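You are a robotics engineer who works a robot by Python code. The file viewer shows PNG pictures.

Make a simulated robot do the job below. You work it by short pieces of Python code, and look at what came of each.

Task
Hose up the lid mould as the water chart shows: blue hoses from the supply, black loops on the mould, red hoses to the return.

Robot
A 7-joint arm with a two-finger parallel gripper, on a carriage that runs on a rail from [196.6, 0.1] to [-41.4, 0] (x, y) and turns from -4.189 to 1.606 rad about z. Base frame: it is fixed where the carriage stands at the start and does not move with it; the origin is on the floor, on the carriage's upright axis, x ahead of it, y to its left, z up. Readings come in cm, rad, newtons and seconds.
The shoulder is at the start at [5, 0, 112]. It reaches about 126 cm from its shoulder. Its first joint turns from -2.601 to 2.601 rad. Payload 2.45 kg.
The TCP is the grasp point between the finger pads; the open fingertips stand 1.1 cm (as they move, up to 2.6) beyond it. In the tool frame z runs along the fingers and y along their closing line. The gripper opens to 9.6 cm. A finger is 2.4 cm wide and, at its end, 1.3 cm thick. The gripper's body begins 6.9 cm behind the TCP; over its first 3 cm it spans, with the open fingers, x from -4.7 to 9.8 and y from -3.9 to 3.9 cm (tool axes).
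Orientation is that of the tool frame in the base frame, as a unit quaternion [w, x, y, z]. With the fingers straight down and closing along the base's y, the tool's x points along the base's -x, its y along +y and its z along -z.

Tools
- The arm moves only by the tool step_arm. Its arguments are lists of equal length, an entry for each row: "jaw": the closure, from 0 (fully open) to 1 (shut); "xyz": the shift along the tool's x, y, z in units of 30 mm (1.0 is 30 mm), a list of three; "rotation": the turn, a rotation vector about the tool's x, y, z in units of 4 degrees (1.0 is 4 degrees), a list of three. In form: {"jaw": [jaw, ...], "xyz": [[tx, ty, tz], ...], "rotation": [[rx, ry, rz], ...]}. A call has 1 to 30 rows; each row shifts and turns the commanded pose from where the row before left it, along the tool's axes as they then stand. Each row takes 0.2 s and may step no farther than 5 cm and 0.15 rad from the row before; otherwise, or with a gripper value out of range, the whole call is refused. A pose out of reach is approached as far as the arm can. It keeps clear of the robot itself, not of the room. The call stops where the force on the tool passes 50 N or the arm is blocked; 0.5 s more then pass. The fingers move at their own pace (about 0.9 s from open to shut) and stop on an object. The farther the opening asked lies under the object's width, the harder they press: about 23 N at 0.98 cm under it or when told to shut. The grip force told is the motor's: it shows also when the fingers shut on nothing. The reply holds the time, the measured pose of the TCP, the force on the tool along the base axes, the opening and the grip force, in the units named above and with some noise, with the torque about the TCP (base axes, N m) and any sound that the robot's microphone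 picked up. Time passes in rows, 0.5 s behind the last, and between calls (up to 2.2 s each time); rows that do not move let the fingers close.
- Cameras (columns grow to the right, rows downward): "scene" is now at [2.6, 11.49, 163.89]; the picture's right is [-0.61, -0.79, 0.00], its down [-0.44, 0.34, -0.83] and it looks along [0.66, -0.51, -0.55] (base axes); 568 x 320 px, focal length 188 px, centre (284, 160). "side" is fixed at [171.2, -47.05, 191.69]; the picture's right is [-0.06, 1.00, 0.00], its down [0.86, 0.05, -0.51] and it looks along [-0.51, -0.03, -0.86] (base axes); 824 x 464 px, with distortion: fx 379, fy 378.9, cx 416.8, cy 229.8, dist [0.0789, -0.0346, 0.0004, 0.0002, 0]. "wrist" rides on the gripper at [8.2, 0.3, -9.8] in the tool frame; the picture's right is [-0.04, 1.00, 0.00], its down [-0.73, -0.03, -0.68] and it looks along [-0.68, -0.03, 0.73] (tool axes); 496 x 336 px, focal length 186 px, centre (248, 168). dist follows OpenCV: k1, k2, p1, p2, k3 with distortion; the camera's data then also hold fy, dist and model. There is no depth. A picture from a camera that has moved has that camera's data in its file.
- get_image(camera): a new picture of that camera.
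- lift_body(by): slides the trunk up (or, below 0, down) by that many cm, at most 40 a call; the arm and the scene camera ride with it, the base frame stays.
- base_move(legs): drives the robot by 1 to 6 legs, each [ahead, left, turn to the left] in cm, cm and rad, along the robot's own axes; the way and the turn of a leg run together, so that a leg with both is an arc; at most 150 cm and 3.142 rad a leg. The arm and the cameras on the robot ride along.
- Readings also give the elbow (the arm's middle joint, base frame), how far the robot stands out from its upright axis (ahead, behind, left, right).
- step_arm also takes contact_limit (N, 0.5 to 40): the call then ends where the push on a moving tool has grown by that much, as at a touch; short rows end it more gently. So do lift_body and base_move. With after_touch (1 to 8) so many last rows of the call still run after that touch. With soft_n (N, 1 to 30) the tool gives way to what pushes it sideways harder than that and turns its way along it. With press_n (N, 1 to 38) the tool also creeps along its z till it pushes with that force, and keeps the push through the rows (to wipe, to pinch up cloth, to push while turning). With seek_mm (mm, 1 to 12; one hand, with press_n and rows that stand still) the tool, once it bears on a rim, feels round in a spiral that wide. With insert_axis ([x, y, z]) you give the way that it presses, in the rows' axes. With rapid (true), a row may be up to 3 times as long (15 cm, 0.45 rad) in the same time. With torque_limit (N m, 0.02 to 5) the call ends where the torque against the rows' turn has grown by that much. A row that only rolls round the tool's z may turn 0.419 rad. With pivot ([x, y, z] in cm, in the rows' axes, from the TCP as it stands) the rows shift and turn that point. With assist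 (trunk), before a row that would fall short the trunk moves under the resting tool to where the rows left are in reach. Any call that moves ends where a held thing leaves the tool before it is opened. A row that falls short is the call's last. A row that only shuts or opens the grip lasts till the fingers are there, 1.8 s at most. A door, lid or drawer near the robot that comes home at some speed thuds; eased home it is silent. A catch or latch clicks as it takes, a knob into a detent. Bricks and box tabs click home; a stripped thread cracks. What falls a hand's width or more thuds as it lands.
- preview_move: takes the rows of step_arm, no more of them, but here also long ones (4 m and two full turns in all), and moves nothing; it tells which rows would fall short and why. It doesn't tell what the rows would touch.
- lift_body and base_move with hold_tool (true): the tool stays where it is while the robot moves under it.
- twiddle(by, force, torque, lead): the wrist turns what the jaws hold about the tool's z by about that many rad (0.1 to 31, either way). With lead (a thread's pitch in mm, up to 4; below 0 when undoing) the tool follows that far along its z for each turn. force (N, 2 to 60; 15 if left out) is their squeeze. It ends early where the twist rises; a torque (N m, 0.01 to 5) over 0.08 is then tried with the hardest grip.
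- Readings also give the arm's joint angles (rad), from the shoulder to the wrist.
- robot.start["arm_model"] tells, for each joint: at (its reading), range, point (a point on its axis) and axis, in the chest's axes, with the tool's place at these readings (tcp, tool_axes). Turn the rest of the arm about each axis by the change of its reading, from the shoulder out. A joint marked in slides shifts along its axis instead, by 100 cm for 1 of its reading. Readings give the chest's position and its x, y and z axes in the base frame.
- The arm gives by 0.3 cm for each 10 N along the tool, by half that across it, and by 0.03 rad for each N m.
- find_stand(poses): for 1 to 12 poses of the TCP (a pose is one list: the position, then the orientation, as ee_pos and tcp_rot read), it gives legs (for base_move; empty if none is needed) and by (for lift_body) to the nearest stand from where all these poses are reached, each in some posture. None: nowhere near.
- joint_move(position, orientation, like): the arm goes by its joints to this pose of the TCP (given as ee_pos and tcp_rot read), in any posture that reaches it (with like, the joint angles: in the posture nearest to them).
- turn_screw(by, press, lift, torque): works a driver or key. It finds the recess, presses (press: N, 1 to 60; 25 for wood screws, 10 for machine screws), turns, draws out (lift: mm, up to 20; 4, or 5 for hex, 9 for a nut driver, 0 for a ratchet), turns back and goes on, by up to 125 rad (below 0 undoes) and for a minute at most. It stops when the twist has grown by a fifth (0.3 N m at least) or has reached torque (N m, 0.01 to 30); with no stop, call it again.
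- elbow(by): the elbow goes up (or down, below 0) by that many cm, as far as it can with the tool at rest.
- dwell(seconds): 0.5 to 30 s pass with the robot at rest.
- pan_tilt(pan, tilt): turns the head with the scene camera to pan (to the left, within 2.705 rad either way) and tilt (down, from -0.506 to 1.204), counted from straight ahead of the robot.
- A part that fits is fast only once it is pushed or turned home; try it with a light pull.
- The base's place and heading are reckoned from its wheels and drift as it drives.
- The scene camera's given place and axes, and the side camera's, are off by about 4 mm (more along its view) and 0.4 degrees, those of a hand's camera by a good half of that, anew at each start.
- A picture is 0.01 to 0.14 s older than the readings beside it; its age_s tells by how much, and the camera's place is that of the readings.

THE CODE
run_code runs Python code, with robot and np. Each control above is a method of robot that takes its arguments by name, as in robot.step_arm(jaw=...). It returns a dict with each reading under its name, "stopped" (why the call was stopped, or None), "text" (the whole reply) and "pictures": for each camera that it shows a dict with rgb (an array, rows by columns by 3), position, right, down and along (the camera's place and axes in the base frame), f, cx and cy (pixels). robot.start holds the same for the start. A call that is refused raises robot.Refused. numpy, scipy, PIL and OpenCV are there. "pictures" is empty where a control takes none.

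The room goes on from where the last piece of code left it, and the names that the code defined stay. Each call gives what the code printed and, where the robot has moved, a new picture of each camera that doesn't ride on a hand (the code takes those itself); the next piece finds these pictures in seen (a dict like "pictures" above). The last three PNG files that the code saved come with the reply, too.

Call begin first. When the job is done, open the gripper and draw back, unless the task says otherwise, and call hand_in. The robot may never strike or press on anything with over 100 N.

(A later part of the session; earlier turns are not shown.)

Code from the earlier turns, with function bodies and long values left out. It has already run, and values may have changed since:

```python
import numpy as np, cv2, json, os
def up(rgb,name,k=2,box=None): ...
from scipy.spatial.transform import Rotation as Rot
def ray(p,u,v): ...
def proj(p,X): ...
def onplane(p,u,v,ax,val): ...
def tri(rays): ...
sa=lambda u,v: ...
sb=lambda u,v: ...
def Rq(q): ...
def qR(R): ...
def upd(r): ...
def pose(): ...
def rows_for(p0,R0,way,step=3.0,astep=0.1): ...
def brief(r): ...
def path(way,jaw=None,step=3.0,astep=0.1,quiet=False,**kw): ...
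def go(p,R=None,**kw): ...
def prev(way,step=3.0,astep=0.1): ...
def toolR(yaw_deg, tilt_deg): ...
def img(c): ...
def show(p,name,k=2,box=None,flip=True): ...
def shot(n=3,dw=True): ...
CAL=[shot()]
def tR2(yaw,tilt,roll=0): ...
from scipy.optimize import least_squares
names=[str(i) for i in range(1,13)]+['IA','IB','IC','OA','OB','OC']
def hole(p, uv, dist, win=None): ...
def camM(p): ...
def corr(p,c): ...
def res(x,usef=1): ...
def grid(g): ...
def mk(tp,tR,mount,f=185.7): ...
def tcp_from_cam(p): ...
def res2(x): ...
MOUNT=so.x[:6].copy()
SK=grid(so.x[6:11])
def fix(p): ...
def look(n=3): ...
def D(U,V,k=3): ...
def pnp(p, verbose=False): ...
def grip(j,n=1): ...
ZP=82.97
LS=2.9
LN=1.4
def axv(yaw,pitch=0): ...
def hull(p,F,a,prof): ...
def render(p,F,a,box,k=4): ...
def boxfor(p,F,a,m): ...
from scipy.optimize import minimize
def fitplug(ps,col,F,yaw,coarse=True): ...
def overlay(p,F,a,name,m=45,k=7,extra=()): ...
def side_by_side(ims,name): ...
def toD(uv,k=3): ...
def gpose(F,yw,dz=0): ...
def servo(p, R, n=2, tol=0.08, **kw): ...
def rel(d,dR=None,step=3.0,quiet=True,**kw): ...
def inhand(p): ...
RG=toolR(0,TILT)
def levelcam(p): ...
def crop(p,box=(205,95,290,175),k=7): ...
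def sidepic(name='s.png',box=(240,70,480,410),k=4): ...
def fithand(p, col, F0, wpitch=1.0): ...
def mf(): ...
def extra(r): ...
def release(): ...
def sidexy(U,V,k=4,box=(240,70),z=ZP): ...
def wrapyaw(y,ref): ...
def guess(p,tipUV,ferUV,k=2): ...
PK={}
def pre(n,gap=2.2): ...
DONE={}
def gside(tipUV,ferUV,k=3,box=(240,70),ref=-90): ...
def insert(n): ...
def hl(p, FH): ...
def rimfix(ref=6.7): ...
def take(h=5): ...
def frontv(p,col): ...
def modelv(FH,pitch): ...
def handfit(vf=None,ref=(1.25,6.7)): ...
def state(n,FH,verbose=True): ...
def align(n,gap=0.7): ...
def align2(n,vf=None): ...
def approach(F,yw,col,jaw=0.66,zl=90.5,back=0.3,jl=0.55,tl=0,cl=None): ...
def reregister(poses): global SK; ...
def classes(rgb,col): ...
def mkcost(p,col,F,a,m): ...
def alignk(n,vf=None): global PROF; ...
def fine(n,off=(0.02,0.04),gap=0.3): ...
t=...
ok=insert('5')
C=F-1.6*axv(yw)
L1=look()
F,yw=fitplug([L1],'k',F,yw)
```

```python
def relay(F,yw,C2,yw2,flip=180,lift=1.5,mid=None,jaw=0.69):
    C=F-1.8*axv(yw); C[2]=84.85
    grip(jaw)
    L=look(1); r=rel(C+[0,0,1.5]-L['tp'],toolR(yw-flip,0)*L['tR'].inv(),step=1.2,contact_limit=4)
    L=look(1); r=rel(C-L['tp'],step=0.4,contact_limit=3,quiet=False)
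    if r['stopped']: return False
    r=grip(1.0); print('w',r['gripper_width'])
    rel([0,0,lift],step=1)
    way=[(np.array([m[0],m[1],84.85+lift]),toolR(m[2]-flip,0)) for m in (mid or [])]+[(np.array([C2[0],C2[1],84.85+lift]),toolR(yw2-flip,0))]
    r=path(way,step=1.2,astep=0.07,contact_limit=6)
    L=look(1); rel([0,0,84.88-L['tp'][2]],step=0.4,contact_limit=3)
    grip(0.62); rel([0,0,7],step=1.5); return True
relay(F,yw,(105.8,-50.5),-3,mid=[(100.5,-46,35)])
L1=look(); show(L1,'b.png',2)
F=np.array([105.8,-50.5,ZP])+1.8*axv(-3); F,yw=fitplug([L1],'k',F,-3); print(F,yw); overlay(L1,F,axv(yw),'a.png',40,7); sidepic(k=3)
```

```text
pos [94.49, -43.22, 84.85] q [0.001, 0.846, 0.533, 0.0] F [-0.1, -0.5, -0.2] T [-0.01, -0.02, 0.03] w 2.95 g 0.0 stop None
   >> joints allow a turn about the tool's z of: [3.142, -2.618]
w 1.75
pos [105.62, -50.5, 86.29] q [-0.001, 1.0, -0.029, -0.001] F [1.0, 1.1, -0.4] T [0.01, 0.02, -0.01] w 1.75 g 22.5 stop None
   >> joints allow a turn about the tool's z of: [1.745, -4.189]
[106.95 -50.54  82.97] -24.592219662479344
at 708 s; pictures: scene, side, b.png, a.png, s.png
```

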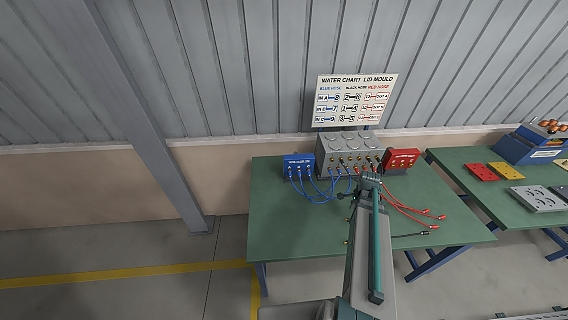

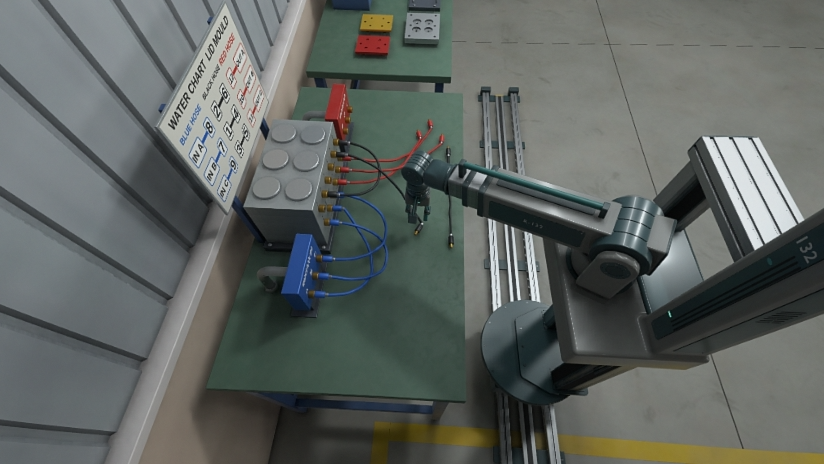

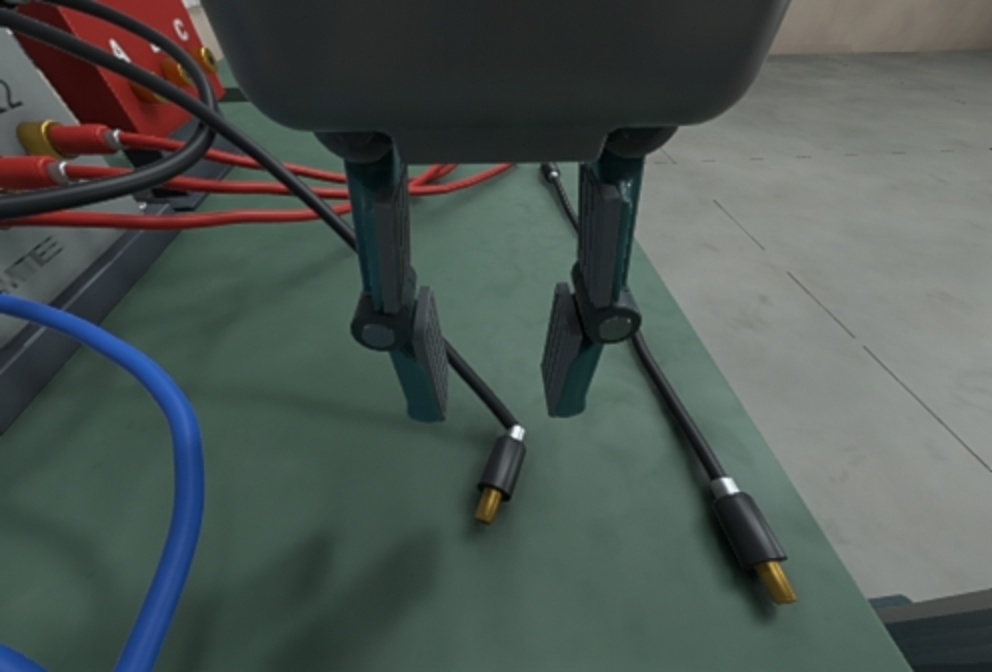

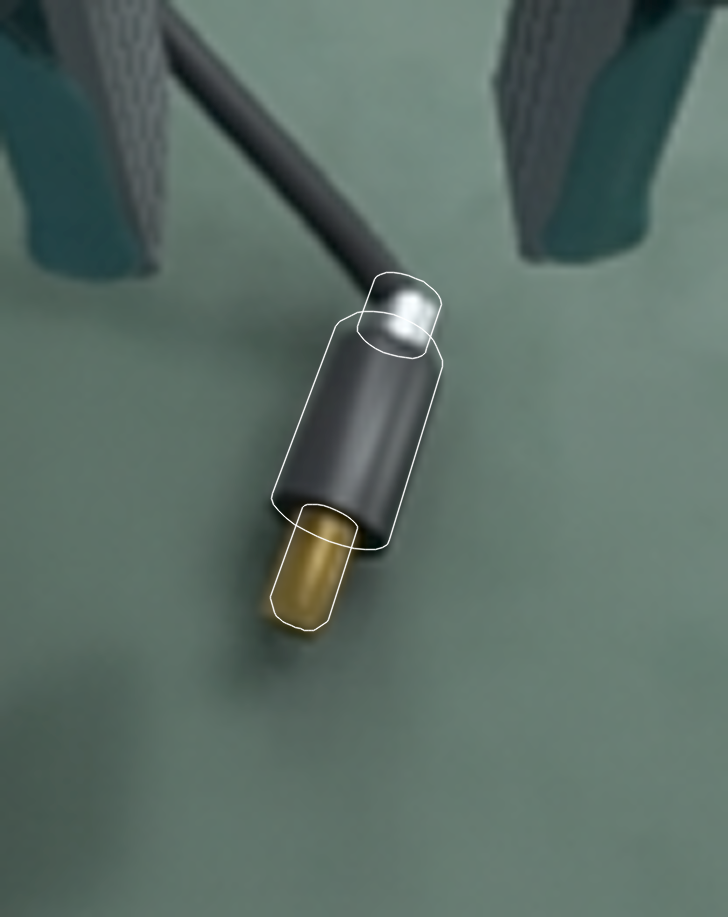

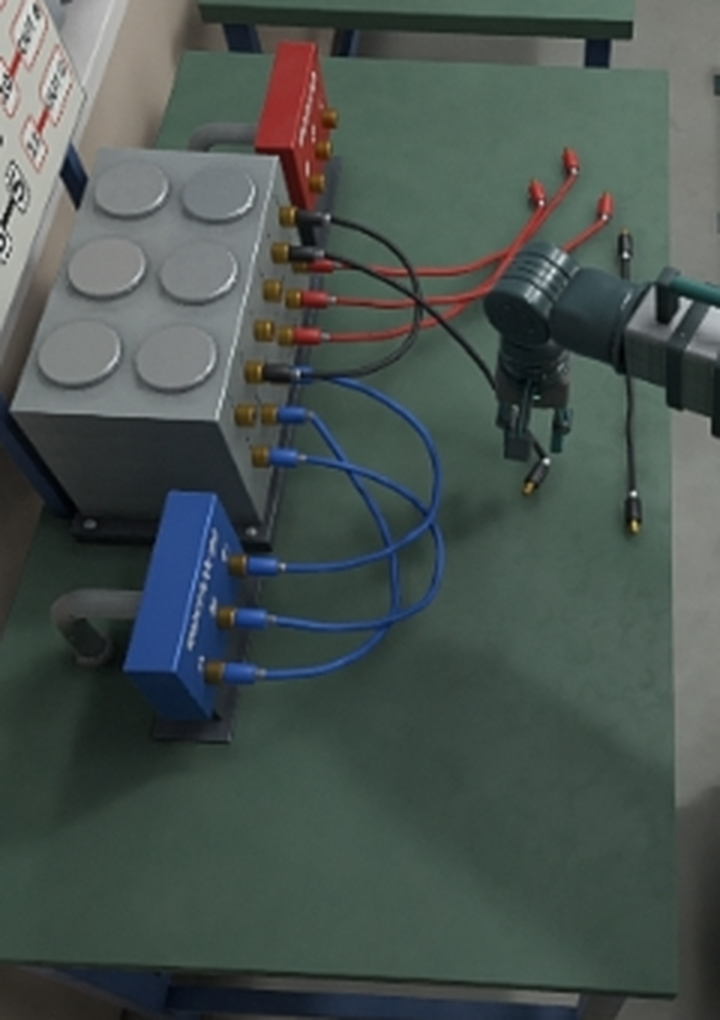

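```python
path([([106,-52,100],toolR(-170,0)),([106,-52,100],toolR(-90,0)),([F[0],F[1],97],toolR(yw,0))],jaw=0.55,quiet=True)
ok=approach(F,yw,'k',jaw=0.69); print(ok)
if ok and take(5):
    path([([102.5,-55,101],toolR(-35,25)),([100.5,-64,104],toolR(-70,25)),([100.2,-70,103],toolR(-90,25)),pre('3')],step=2,astep=0.08)
    print(alignk('3')); sidepic(k=3)
```

```text
L1 [106.99 -50.59  82.97] -23.634907465224924
L2 [107.17 -50.64  82.97] -21.260267305676486
both [107.03 -50.61  82.97] -22.885803054369358
at grasp [104.7  -49.52  85.12] FH [ 2.56 -0.12 -2.16] FH3 [ 2.86 -0.11 -2.16] -21.608002943685705 force [0.2, -0.5, -1.2] None
True
width 1.81 23.4
FH [ 2.56  0.   -2.14] w 1.81
pos [100.36, -71.15, 101.85] q [0.151, 0.691, 0.69, -0.153] F [0.5, 0.3, 0.2] T [-0.02, -0.01, 0.03] w 1.76 g 23.2 stop None
   >> joints allow a turn about the tool's z of: [3.491, -2.443]
rim 5.87 161 dz 0.063
aligned 3 2 [ 0.03  0.68 -0.02] [-0.26 -0.28]
True
at 734 s; pictures: scene, side, b.png, c.png, s.png
```

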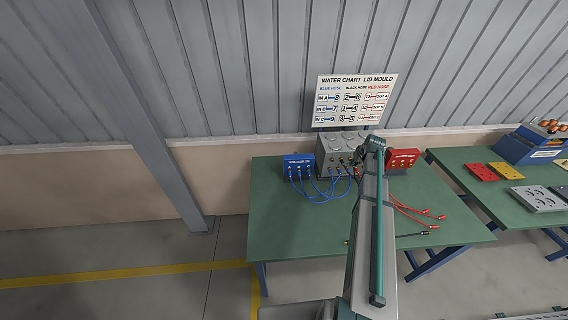

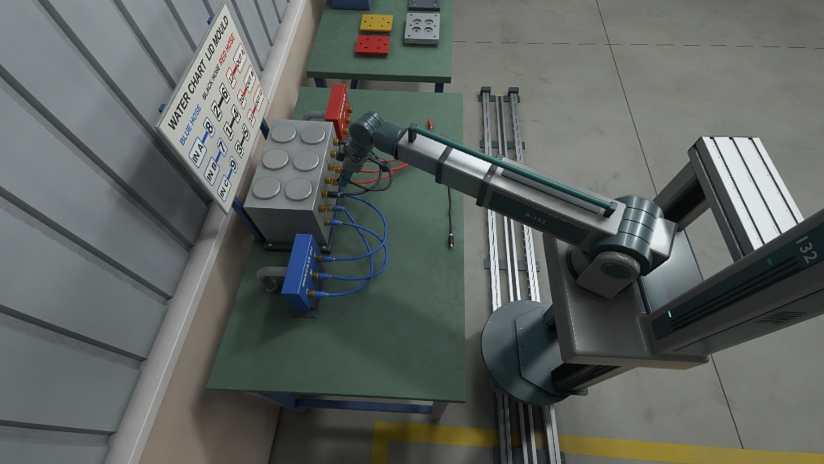

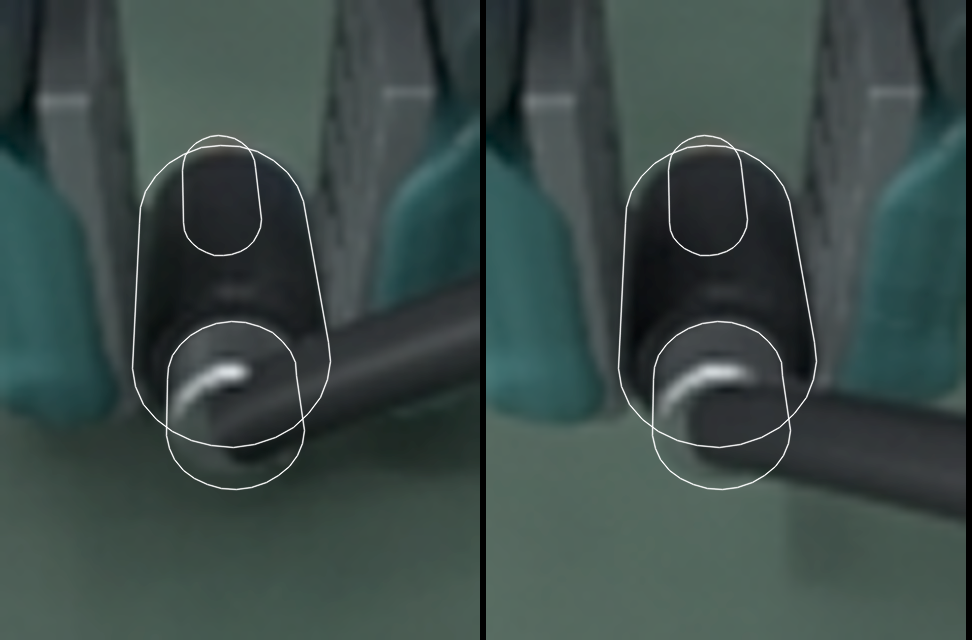

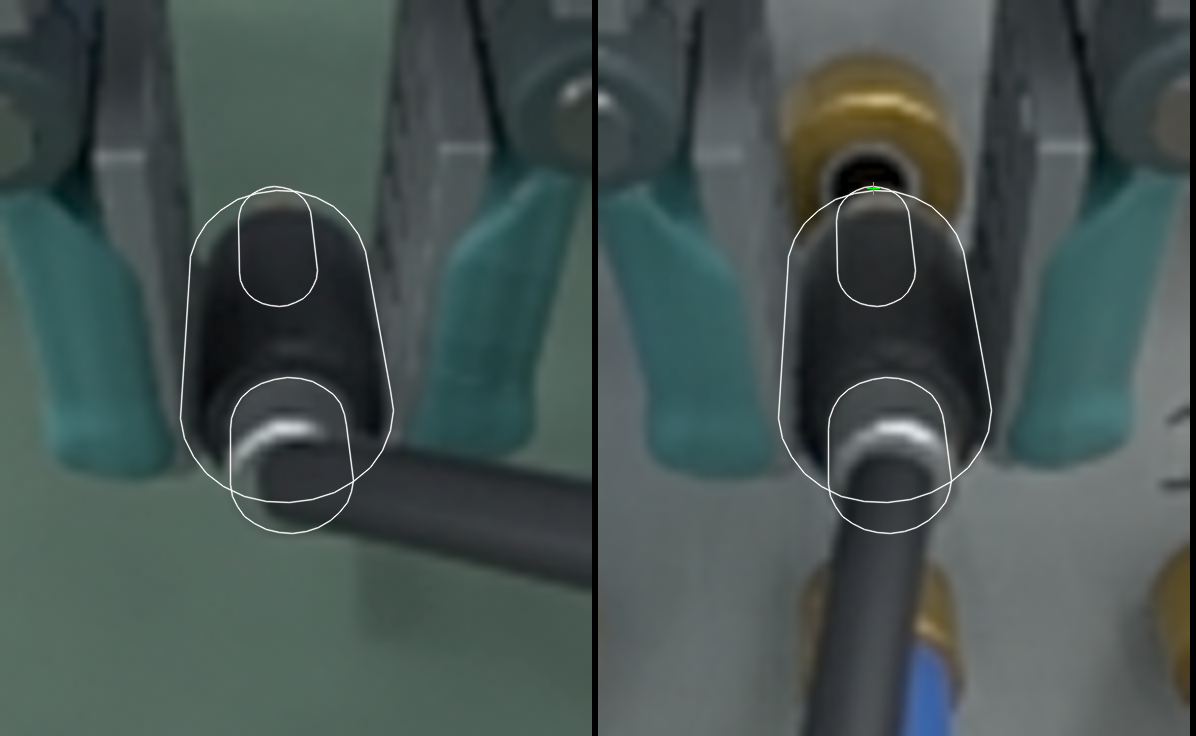

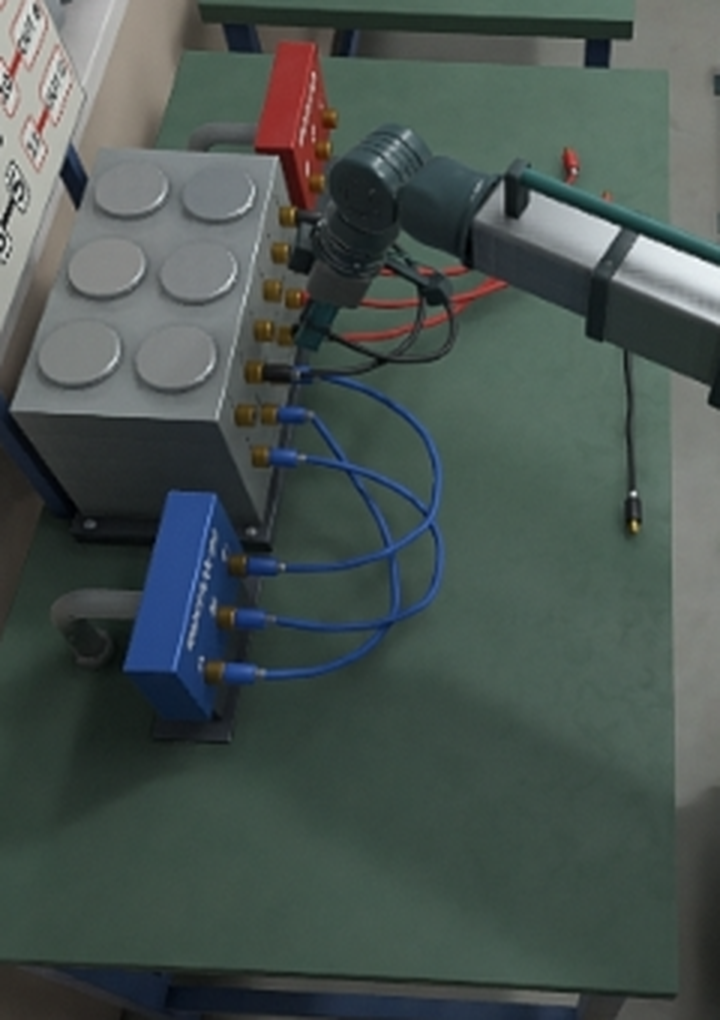

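```python
fine('3',off=(0.04,0.10))
ok=insert('3'); print(ok)
if ok:
    release(); Z=look(); show(Z,'a.png',2)
    F,yw=gside((625,228),(626,260)); print(F,yw)
    t=prev([([80,-55,110],toolR(-130,10)),([F[0],F[1],96],toolR(yw,0)),([F[0],F[1],90.5],toolR(yw,0)),gpose(F,yw,3),gpose(F,yw,0),gpose(F,yw,5),([85,-46,100],toolR(-180,25)),([93,-57,106],toolR(-160,25)),([95,-66,106],toolR(-130,25)),pre('4')],10,0.4); print(t)
    path([([80,-55,110],toolR(-130,10)),([F[0],F[1],96],toolR(yw,0))],jaw=0.55,quiet=True)
    sidepic(k=3)
```

```text
fine 2 [0.02 0.32 0.06]
entered [ 0.07 -0.43  0.12] [1.17 5.21 1.3 ]
  push [ 1.19  7.71 -0.2 ] 
  push [ 1.15 10.47 -0.87] 
  push [ 0.89 15.04 -1.21] 
  push [ 0.2  12.26 -0.25] mean force: [0.2, 12.26, -0.25] | heard: snap
snap True depth [ 0.07 -1.26  0.12]
pull [ 2.14 -8.26  0.82] depth [ 0.06 -1.25  0.13]
True
[ 70.01 -40.83  82.97] -177.71222824133687
every row is in reach
at 758 s; pictures: scene, side, d.png, a.png, s.png
```

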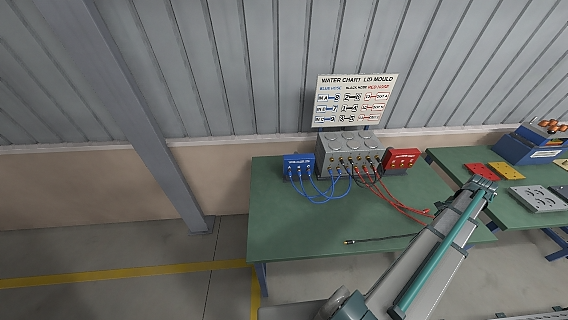

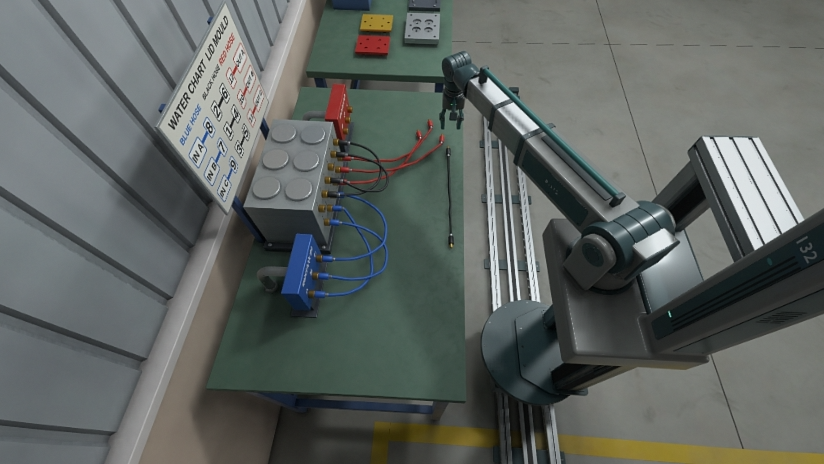

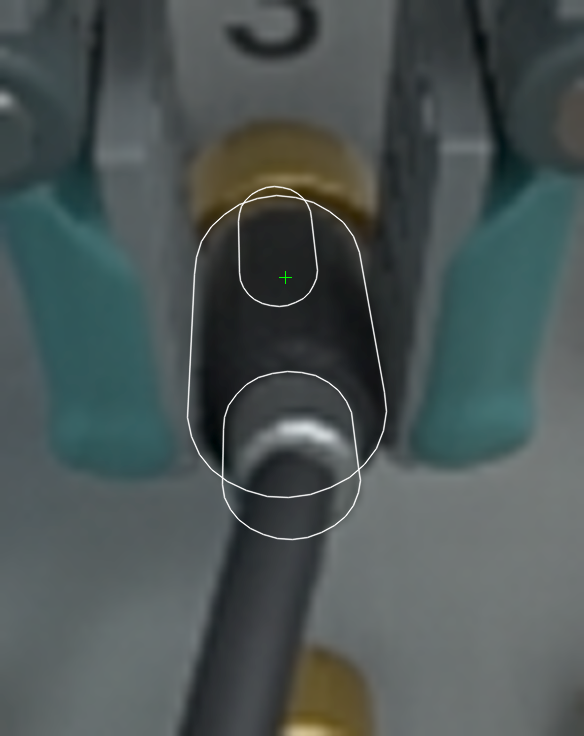

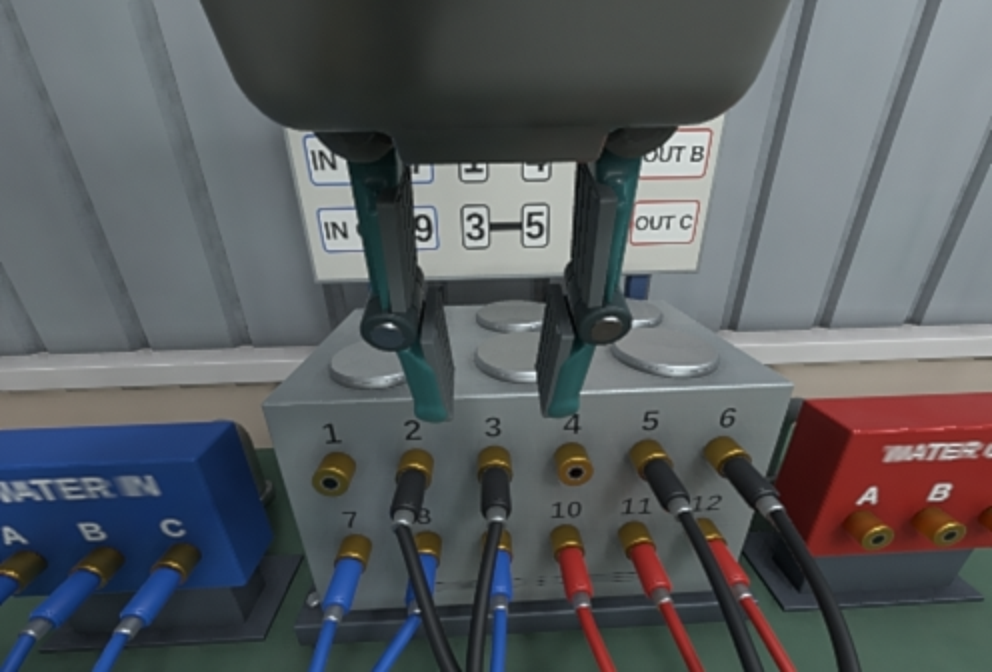

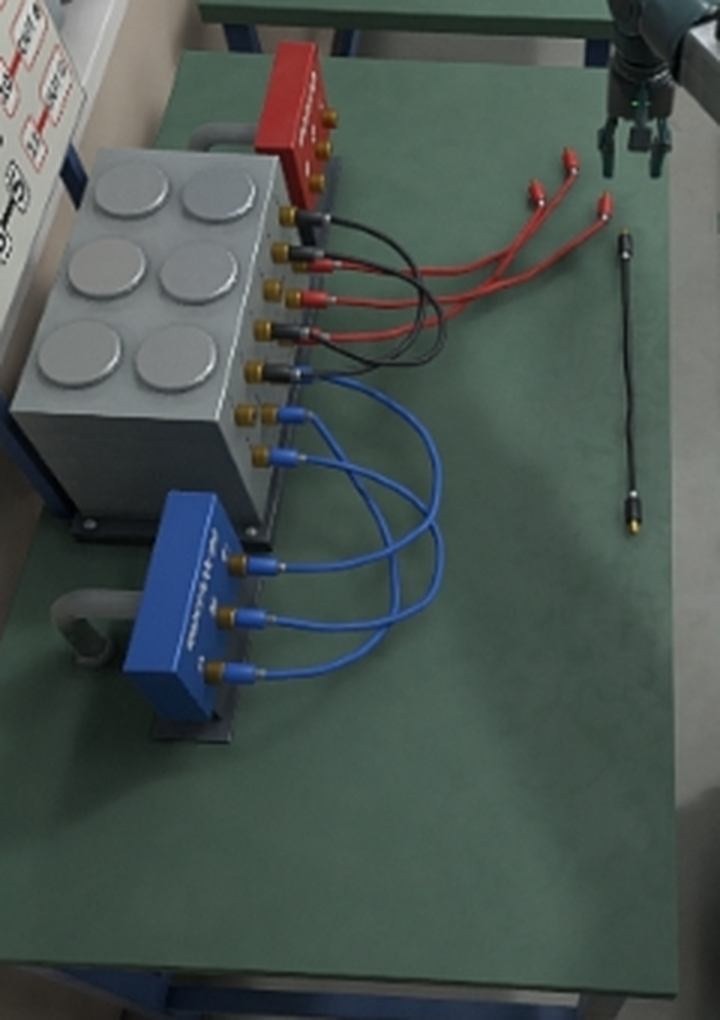

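```python
def disc(p,X,r,box,k=6,sh=(0,0)):
    u0,v0,u1,v1=box; L=np.zeros(((v1-v0)*k,(u1-u0)*k),np.uint8)
    t=np.linspace(0,2*np.pi,40,endpoint=False)
    h=(proj(p,X+r*np.stack([np.cos(t),0*t,np.sin(t)],1))+sh-[u0,v0]+0.5)*k-0.5
    cv2.fillConvexPoly(L,np.round(h*16).astype(np.int32),1,8,4)
    return cv2.GaussianBlur(cv2.resize(L.astype(np.float32),(u1-u0,v1-v0),interpolation=cv2.INTER_AREA),(0,0),0.6)
def hole2(p,n,occ=None,radii=(0.40,0.50),free=False):
    X=SK[n]; uv=proj(p,X)[0]; box=(int(uv[0])-18,int(uv[1])-18,int(uv[0])+19,int(uv[1])+19); u0,v0,u1,v1=box
    if u0<0 or v0<0 or u1>496 or v1>336: return None
    c=p['rgb'][v0:v1,u0:u1].astype(float); I=c@[0.3,0.6,0.1]
    m=disc(p,X,0.78,box)>0.5
    if occ is not None:
        M=np.zeros((336,496),np.uint8)
        for h in occ: cv2.fillConvexPoly(M,np.round(h).astype(np.int32),1)
        m&=M[v0:v1,u0:u1]==0
    vis=(m*disc(p,X,0.45,box)).sum()/disc(p,X,0.45,box).sum()
    def f(x):
        r=radii if not free else x[2:4]/10
        A=np.stack([np.ones(m.sum()),disc(p,X,r[0],box,sh=x[:2])[m],disc(p,X,r[1],box,sh=x[:2])[m]],1)
        e=I[m]-A@np.linalg.lstsq(A,I[m],rcond=None)[0]; return (e**2).mean()
    x=min([np.array([i,j],float) for i in np.arange(-2,2.1,1) for j in np.arange(-2,2.1,1)],key=lambda x:f(np.r_[x,4.0,5.0]))
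    if free: x=np.r_[x,4.0,5.0]
    o=minimize(f,x,method='Nelder-Mead',options=dict(initial_simplex=np.vstack([x,x+np.eye(len(x))*0.5]),xatol=0.02,fatol=0.01))
    return uv+o.x[:2],o.x,np.sqrt(o.fun),vis
# test on old pictures (old socket grid differs by under 1 mm, so compare with the plain hole finder)
for i,n in[(1,'3'),(1,'9'),(1,'10'),(3,'1'),(12,'OB'),(9,'5')]:
    p=fix(CAL[i]); d=(SK[n]-p['position'])@p['along']; h=hole(p,proj(p,SK[n])[0],d)
    a=hole2(p,n,free=True); uv=proj(p,SK[n])[0]
    occ=[np.array([[uv[0]-20,uv[1]-20],[uv[0]+20,uv[1]-20],[uv[0]+20,uv[1]],[uv[0]-20,uv[1]]])]
    b=hole2(p,n,occ)
    print(n,None if h is None else h[0],a[0],a[1][2:],round(a[2],1),'half',b[0],round(b[3],2))
```

```text
3 [280.07 215.31] [280.01 215.05] [4.33 4.33] 7.7 half [279.99 215.82] 0.41
9 [274.75 142.22] [274.74 142.09] [4.49 4.64] 3.6 half [274.7  142.63] 0.45
10 [225.67 143.88] [225.76 143.73] [4.58 5.08] 2.9 half [225.76 143.19] 0.42
1 [275.99 158.33] [276.03 158.34] [4.77 5.38] 2.6 half [276.04 158.93] 0.43
OB [256.47 143.67] [256.43 143.52] [4.66 5.41] 3.3 half [256.46 144.04] 0.4
5 [277.63 157.39] [277.6  157.34] [4.89 5.42] 3.4 half [277.61 156.64] 0.38
at 758 s; pictures: none, as the robot has not moved
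```

```python
for i,n in[(1,'3'),(1,'9'),(1,'10'),(3,'1'),(12,'OB'),(9,'5')]:
    p=fix(CAL[i]); d=(SK[n]-p['position'])@p['along']; h=hole(p,proj(p,SK[n])[0],d); uv=proj(p,SK[n])[0]
    occ=[np.array([[uv[0]-20,uv[1]-20],[uv[0]+20,uv[1]-20],[uv[0]+20,uv[1]],[uv[0]-20,uv[1]]])]
    print(n,hole2(p,n,occ,radii=(0.465,0.54))[0]-h[0])
def pnp2(p,tgt,FH):
    ob=[]
    for n in names:
        if n in DONE or n==tgt: continue
        d=(SK[n]-p['position'])@p['along']
        if d<5: continue
        uv=proj(p,SK[n])[0]; h=hole(p,uv,d)
        if h is not None and np.linalg.norm(h[0]-uv)<p['f']*0.5/d and 0.36<h[1]<0.58: ob.append((n,h[0],0.15))
    q=levelcam(p); a=axv(0,PK.get('pitch',0))
    occ=[hull(q,FH,a,[(0,1.0),(-LS,1.0)]),hull(q,FH,a,[(0,0.5),(LN,0.5)])]
    h=hole2(p,tgt,occ,radii=(0.465,0.54))
    if h is not None and h[3]>0.2 and np.abs(h[1]).max()<3: ob.append((tgt,h[0],0.3))
    if not ob: return p,ob
    def f(e):
        q=mk(p['tp']+e[:3],p['tR']*Rot.from_rotvec(e[3:]),MOUNT)
        return np.concatenate([(proj(q,SK[n])[0]-uv)/sg for n,uv,sg in ob]+[e[:3]/0.06,e[3:]/0.0012])
    e=least_squares(f,np.zeros(6),loss='soft_l1').x
    tp=p['tp']+e[:3];tR=p['tR']*Rot.from_rotvec(e[3:])
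    q=mk(tp,tR,MOUNT); q['rgb']=p['rgb'];q['tp']=tp;q['tR']=tR
    return q,ob
def state(n,FH,verbose=False):
    p,ob=pnp2(look(),n,FH); PK['ob']=[o[0] for o in ob]
    Rl=p['tR']*RG.inv()
    Fw=p['tp']+Rl.apply(FH); a=Rl.apply(axv(0,PK.get('pitch',0))); tip=Fw+a*LN
    return p,Fw,a,tip,Rl
ok=approach(F,yw,'k'); print(ok)
if ok and take(5):
    path([([73,-48,96],toolR(-188,25)),([82,-55,104],toolR(-188,25))],step=2,astep=0.08)
    sidepic(k=3)
```

```text
3 [-0.14 -0.22]
9 [-0.11 -0.07]
10 [ 0.   -0.05]
1 [-0.    0.11]
OB [-0.02 -0.11]
5 [0.   0.14]
L1 [ 70.35 -40.78  82.97] -178.25701430029568
L2 [ 70.32 -40.85  82.97] -177.6223044902976
both [ 70.35 -40.78  82.97] -178.25579069964056
at grasp [ 72.97 -40.7   85.13] FH [ 2.61 -0.   -2.16] FH3 [ 2.57 -0.05 -2.16] -176.78922312604058 force [0.5, -0.5, -0.1] None
True
width 1.79 22.8
FH [ 2.61  0.   -2.14] w 1.79
pos [82.1, -54.87, 104.01] q [-0.016, 0.973, -0.067, -0.219] F [0.0, -0.5, 0.1] T [0.0, 0.02, 0.0] w 1.79 g 22.5 stop None
   >> joints allow a turn about the tool's z of: [1.745, -4.014]
at 772 s; pictures: scene, side, a.png, b.png, s.png
```

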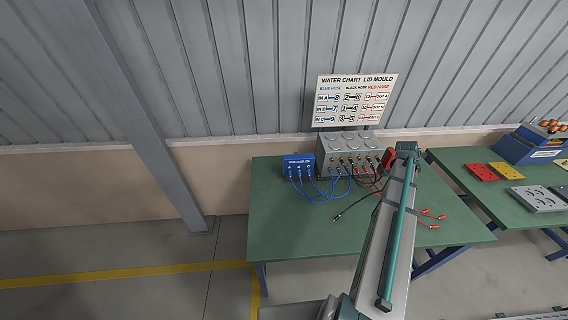

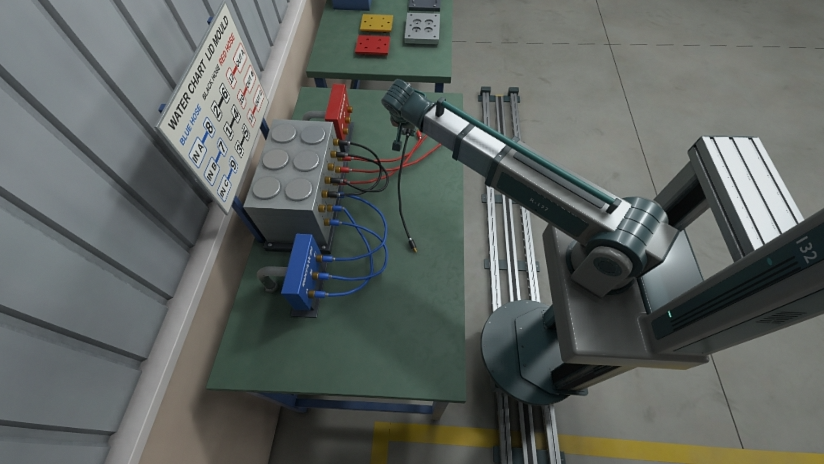

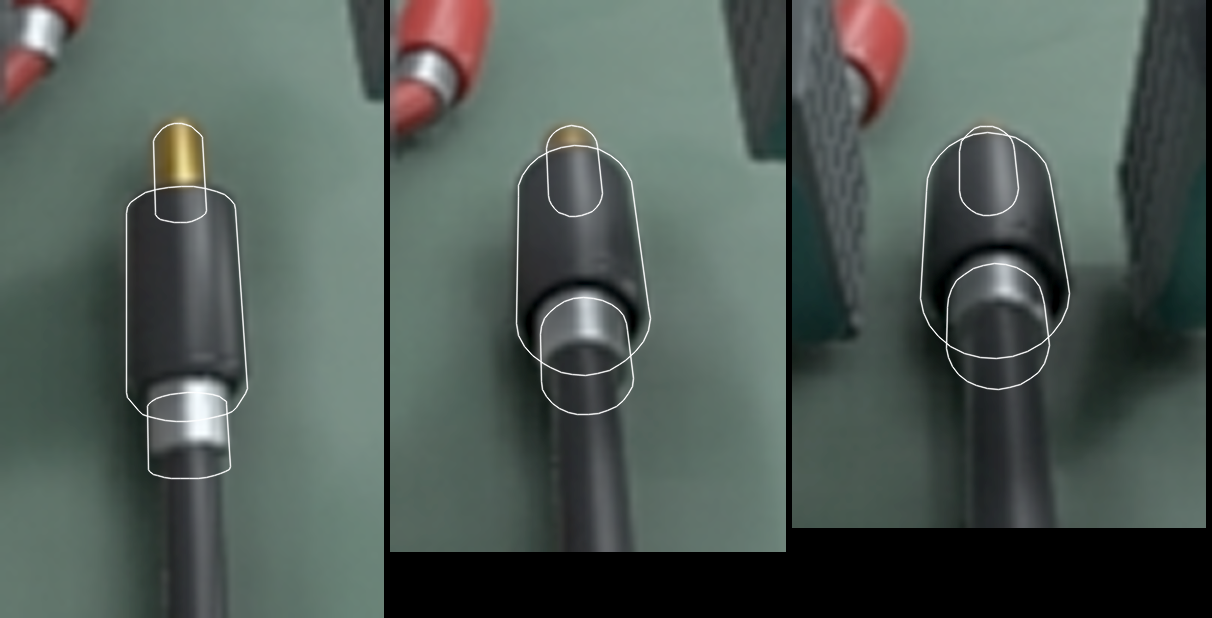

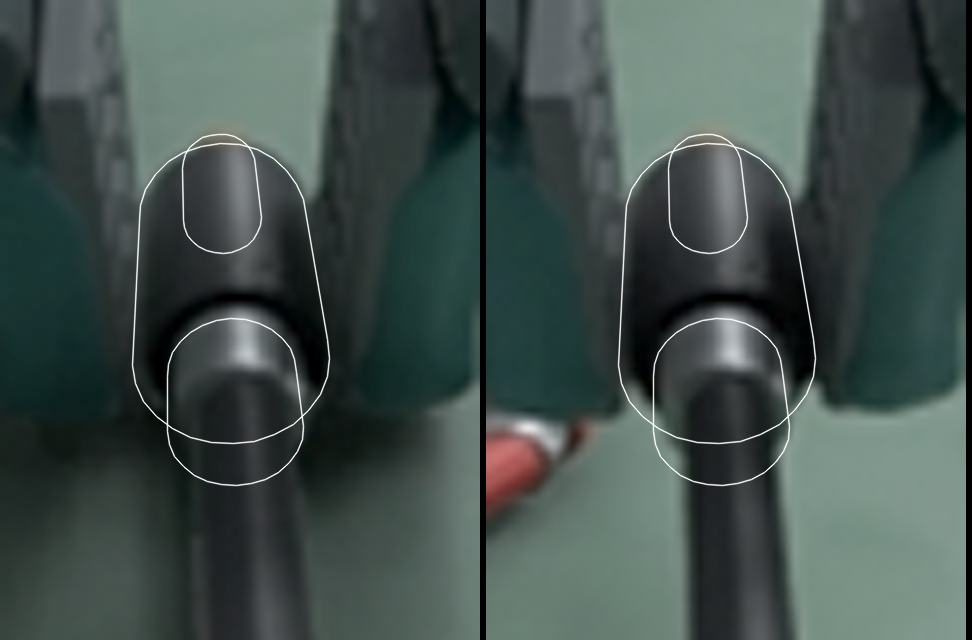

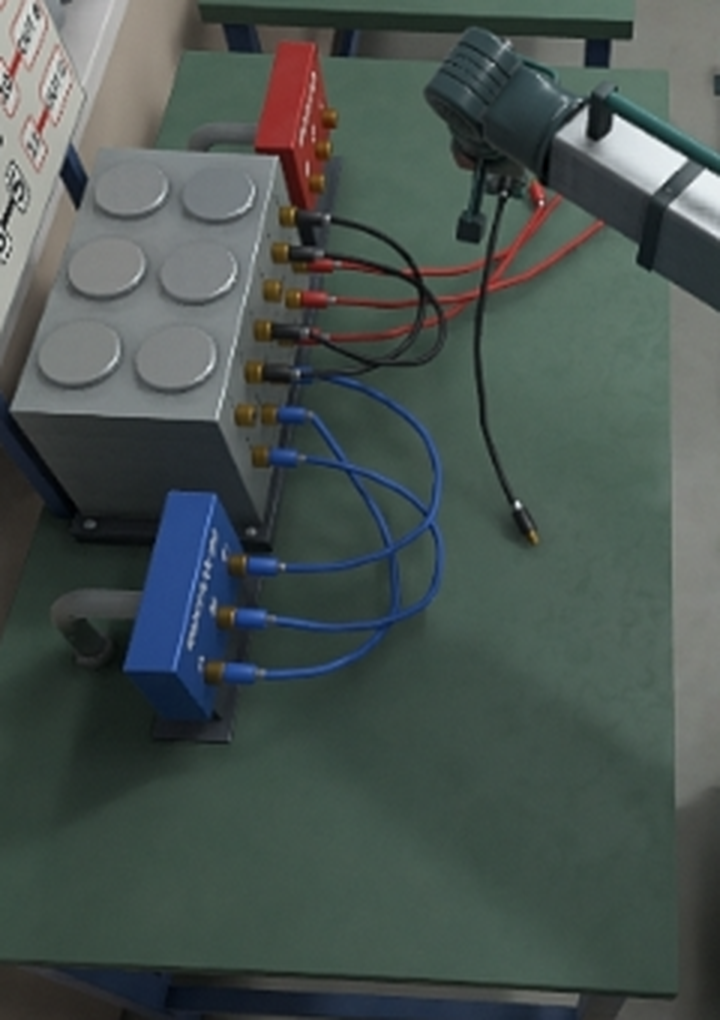

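```python
path([([89,-61,106],toolR(-160,25)),([94,-67,105],toolR(-120,25)),([95,-70,103.5],toolR(-92,25)),pre('4')],step=2,astep=0.08)
print(alignk('4'),PK['ob']); sidepic(k=3)
```

```text
pos [95.01, -71.08, 101.77] q [0.155, 0.692, 0.688, -0.154] F [-0.1, 0.0, 0.2] T [-0.02, -0.03, 0.0] w 1.79 g 22.9 stop None
   >> joints allow a turn about the tool's z of: [3.491, -2.443]
rim 5.66 160 dz 0.078
aligned 4 3 [-0.02  0.7   0.02] [-0.35  0.45]
True ['1', '4']
at 784 s; pictures: scene, side, c.png, s.png
```

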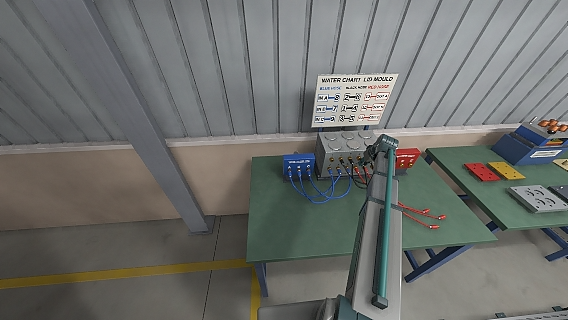

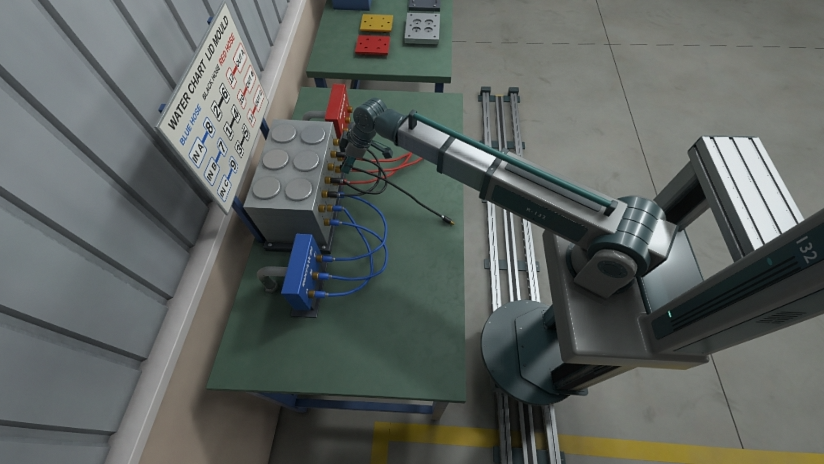

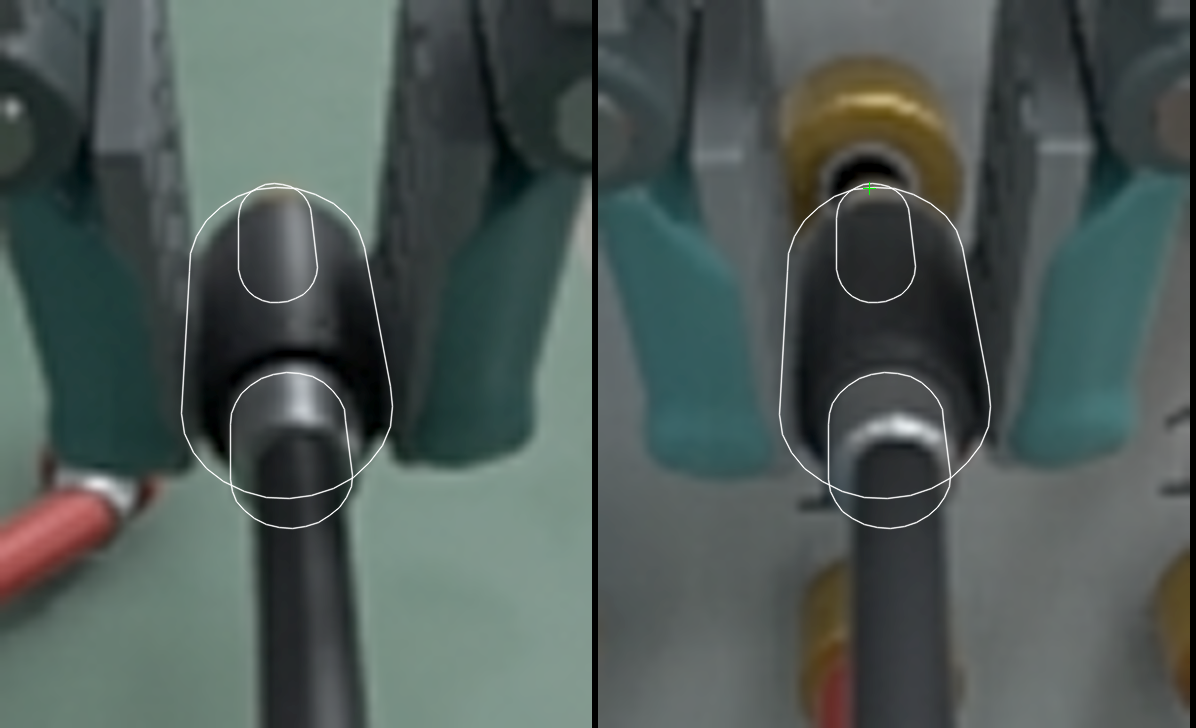

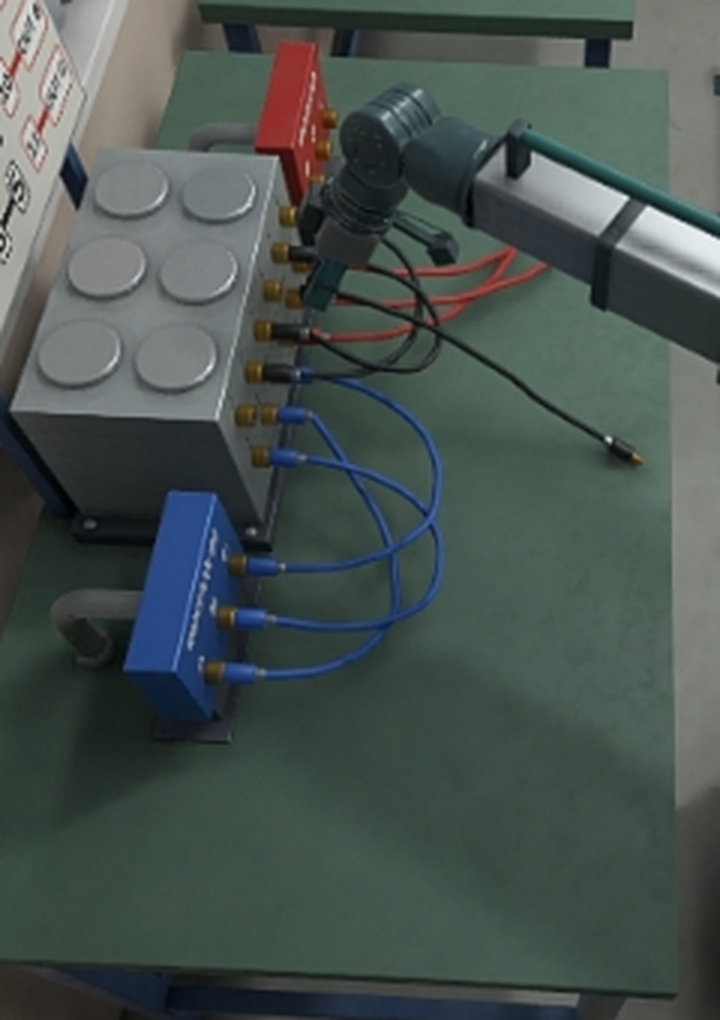

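```python
fine('4',off=(0.05,0.07))
ok=insert('4'); print(ok)
if ok:
    release()
    path([([96,-55,110],toolR(-100,5))],jaw=0.5,quiet=True)
    sidepic(k=3)
```

```text
fine 1 [0.06 0.21 0.06]
entered [ 0.04 -0.39  0.04] [ 0.7   5.52 -0.49]
  push [ 0.68  4.32 -1.06] 
  push [ 1.24  9.25 -1.1 ] 
  push [ 1.45 12.83 -1.69] 
  push [ 1.2  15.52 -1.76] 
  push [ 0.31 12.39 -1.55] heard: snap
code62:21: RuntimeWarning: Mean of empty slice.
  e=I[m]-A@np.linalg.lstsq(A,I[m],rcond=None)[0]; return (e**2).mean()
numpy/_core/_methods.py:144: RuntimeWarning: invalid value encountered in scalar divide
  ret = ret.dtype.type(ret / rcount)
snap True depth [ 0.03 -1.33  0.05]
pull [ 1.2  -7.8   0.48] depth [ 0.07 -1.38  0.06]
True
at 804 s; pictures: scene, side, d.png, s.png
```

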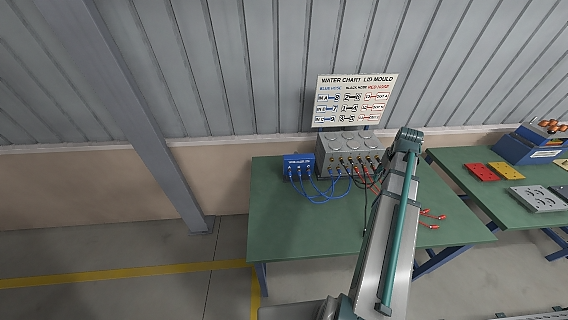

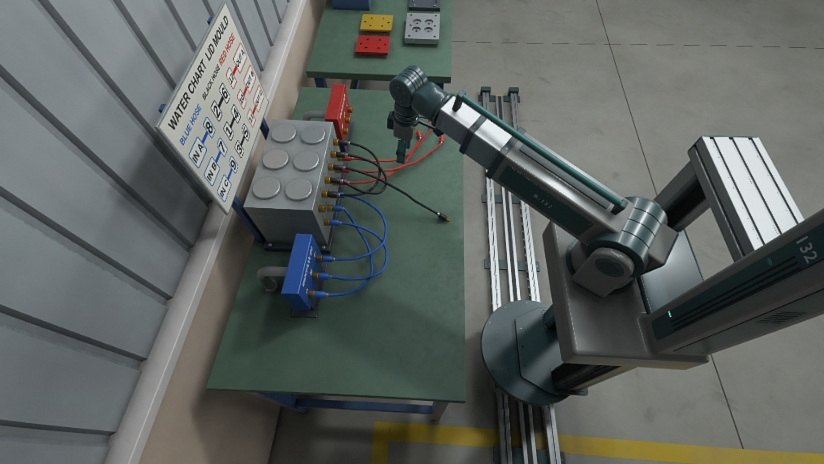

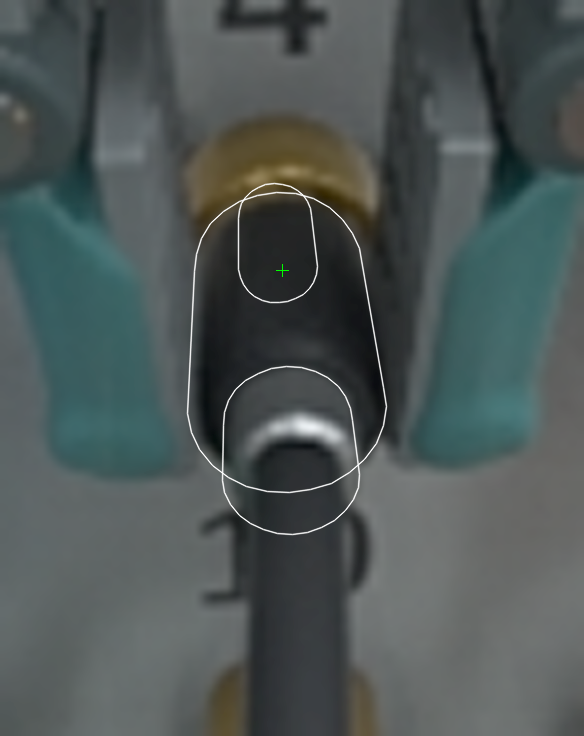

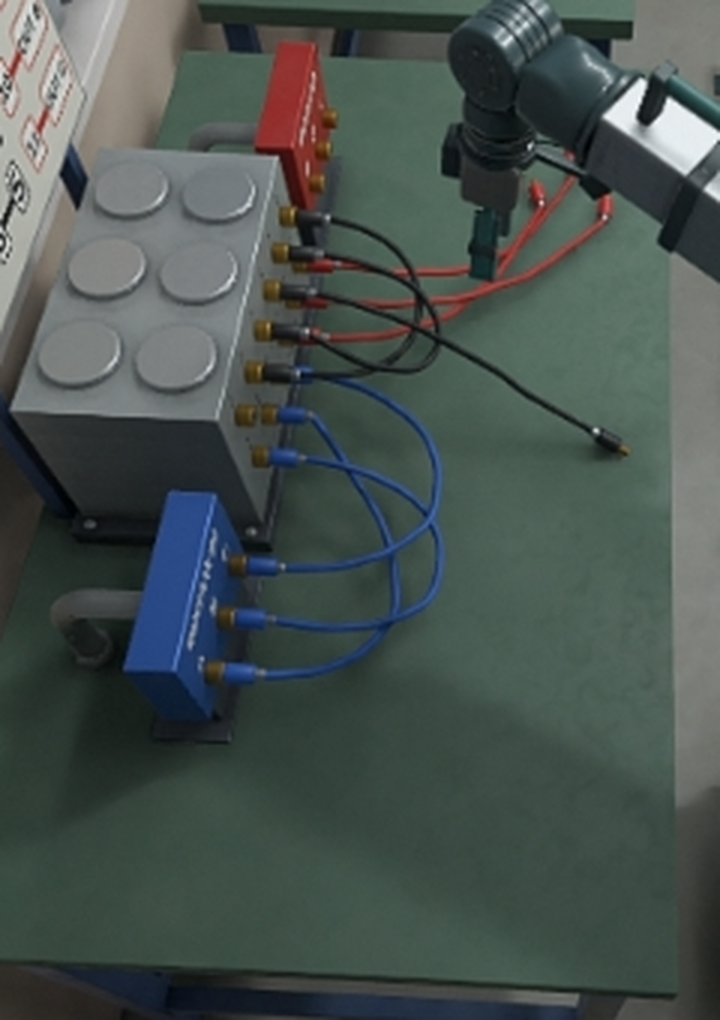

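```python
import warnings; warnings.filterwarnings('ignore')
F,yw=gside((630,455),(594,431),ref=0); print(F,yw)
C=F-1.8*axv(yw)
way=[([98,-46,98],toolR(yw-180,0)),([C[0],C[1]-0.5,89.5],toolR(yw-180,0))]
t=prev(way+[([C[0],C[1],84.85],toolR(yw-180,0)),([C[0],C[1],86.4],toolR(yw-180,0)),([110.5,-51,86.4],toolR(-180,0)),([110.5,-51,92],toolR(-180,0))],5,0.3); print(t)
if 'short' not in t:
    path(way,jaw=0.5,step=2)
    L1=look(); F,yw=fitplug([L1],'k',F,yw); print(F,yw); overlay(L1,F,axv(yw),'b.png',40,5)
    if relay(F,yw,(110.5,-51),2,mid=[(106,-46.5,30)]):
        L1=look(); F=np.array([110.5,-51,ZP])+1.8*axv(0); F,yw=fitplug([L1],'k',F,-8); print(F,yw); overlay(L1,F,axv(yw),'a.png',40,5); sidepic(k=3)
```

```text
[101.91 -40.92  82.97] 54.04229291104269
every row is in reach
pos [101.05, -43.1, 89.5] q [0.001, 0.892, 0.453, -0.001] F [-0.1, -0.7, -1.0] T [0.0, 0.02, -0.03] w 4.81 g 0.0 stop None
   >> joints allow a turn about the tool's z of: [2.967, -2.967]
[101.71 -41.14  82.97] 68.52658203183367
pos [101.1, -42.86, 85.02] q [0.001, 0.827, 0.562, 0.001] F [-0.4, 0.4, 0.0] T [0.01, 0.01, -0.04] w 2.99 g 0.1 stop None
   >> joints allow a turn about the tool's z of: [3.142, -2.618]
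w 1.75
pos [110.62, -50.91, 86.3] q [0.001, 1.0, 0.018, 0.001] F [0.0, 0.3, -0.8] T [0.01, -0.01, 0.04] w 1.75 g 23.5 stop None
   >> joints allow a turn about the tool's z of: [1.745, -4.189]
pos [110.55, -50.89, 84.93] q [0.001, 1.0, 0.02, 0.0] F [0.1, -0.6, 1.5] T [-0.02, 0.02, 0.05] w 1.75 g 23.1 stop stopped in row 4: the force on the tool changed by as much as was asked; the commanded pose now lies on the row's line, as far along as the tool got
   >> joints allow a turn about the tool's z of: [1.745, -4.189] | stopped in row 4: the force on the tool changed by as much as was asked; the commanded pose now lies on the row's line, as far along as the tool got
[113.83 -48.76  82.97] 20.47375004647893
at 825 s; pictures: scene, side, b.png, a.png, s.png
```

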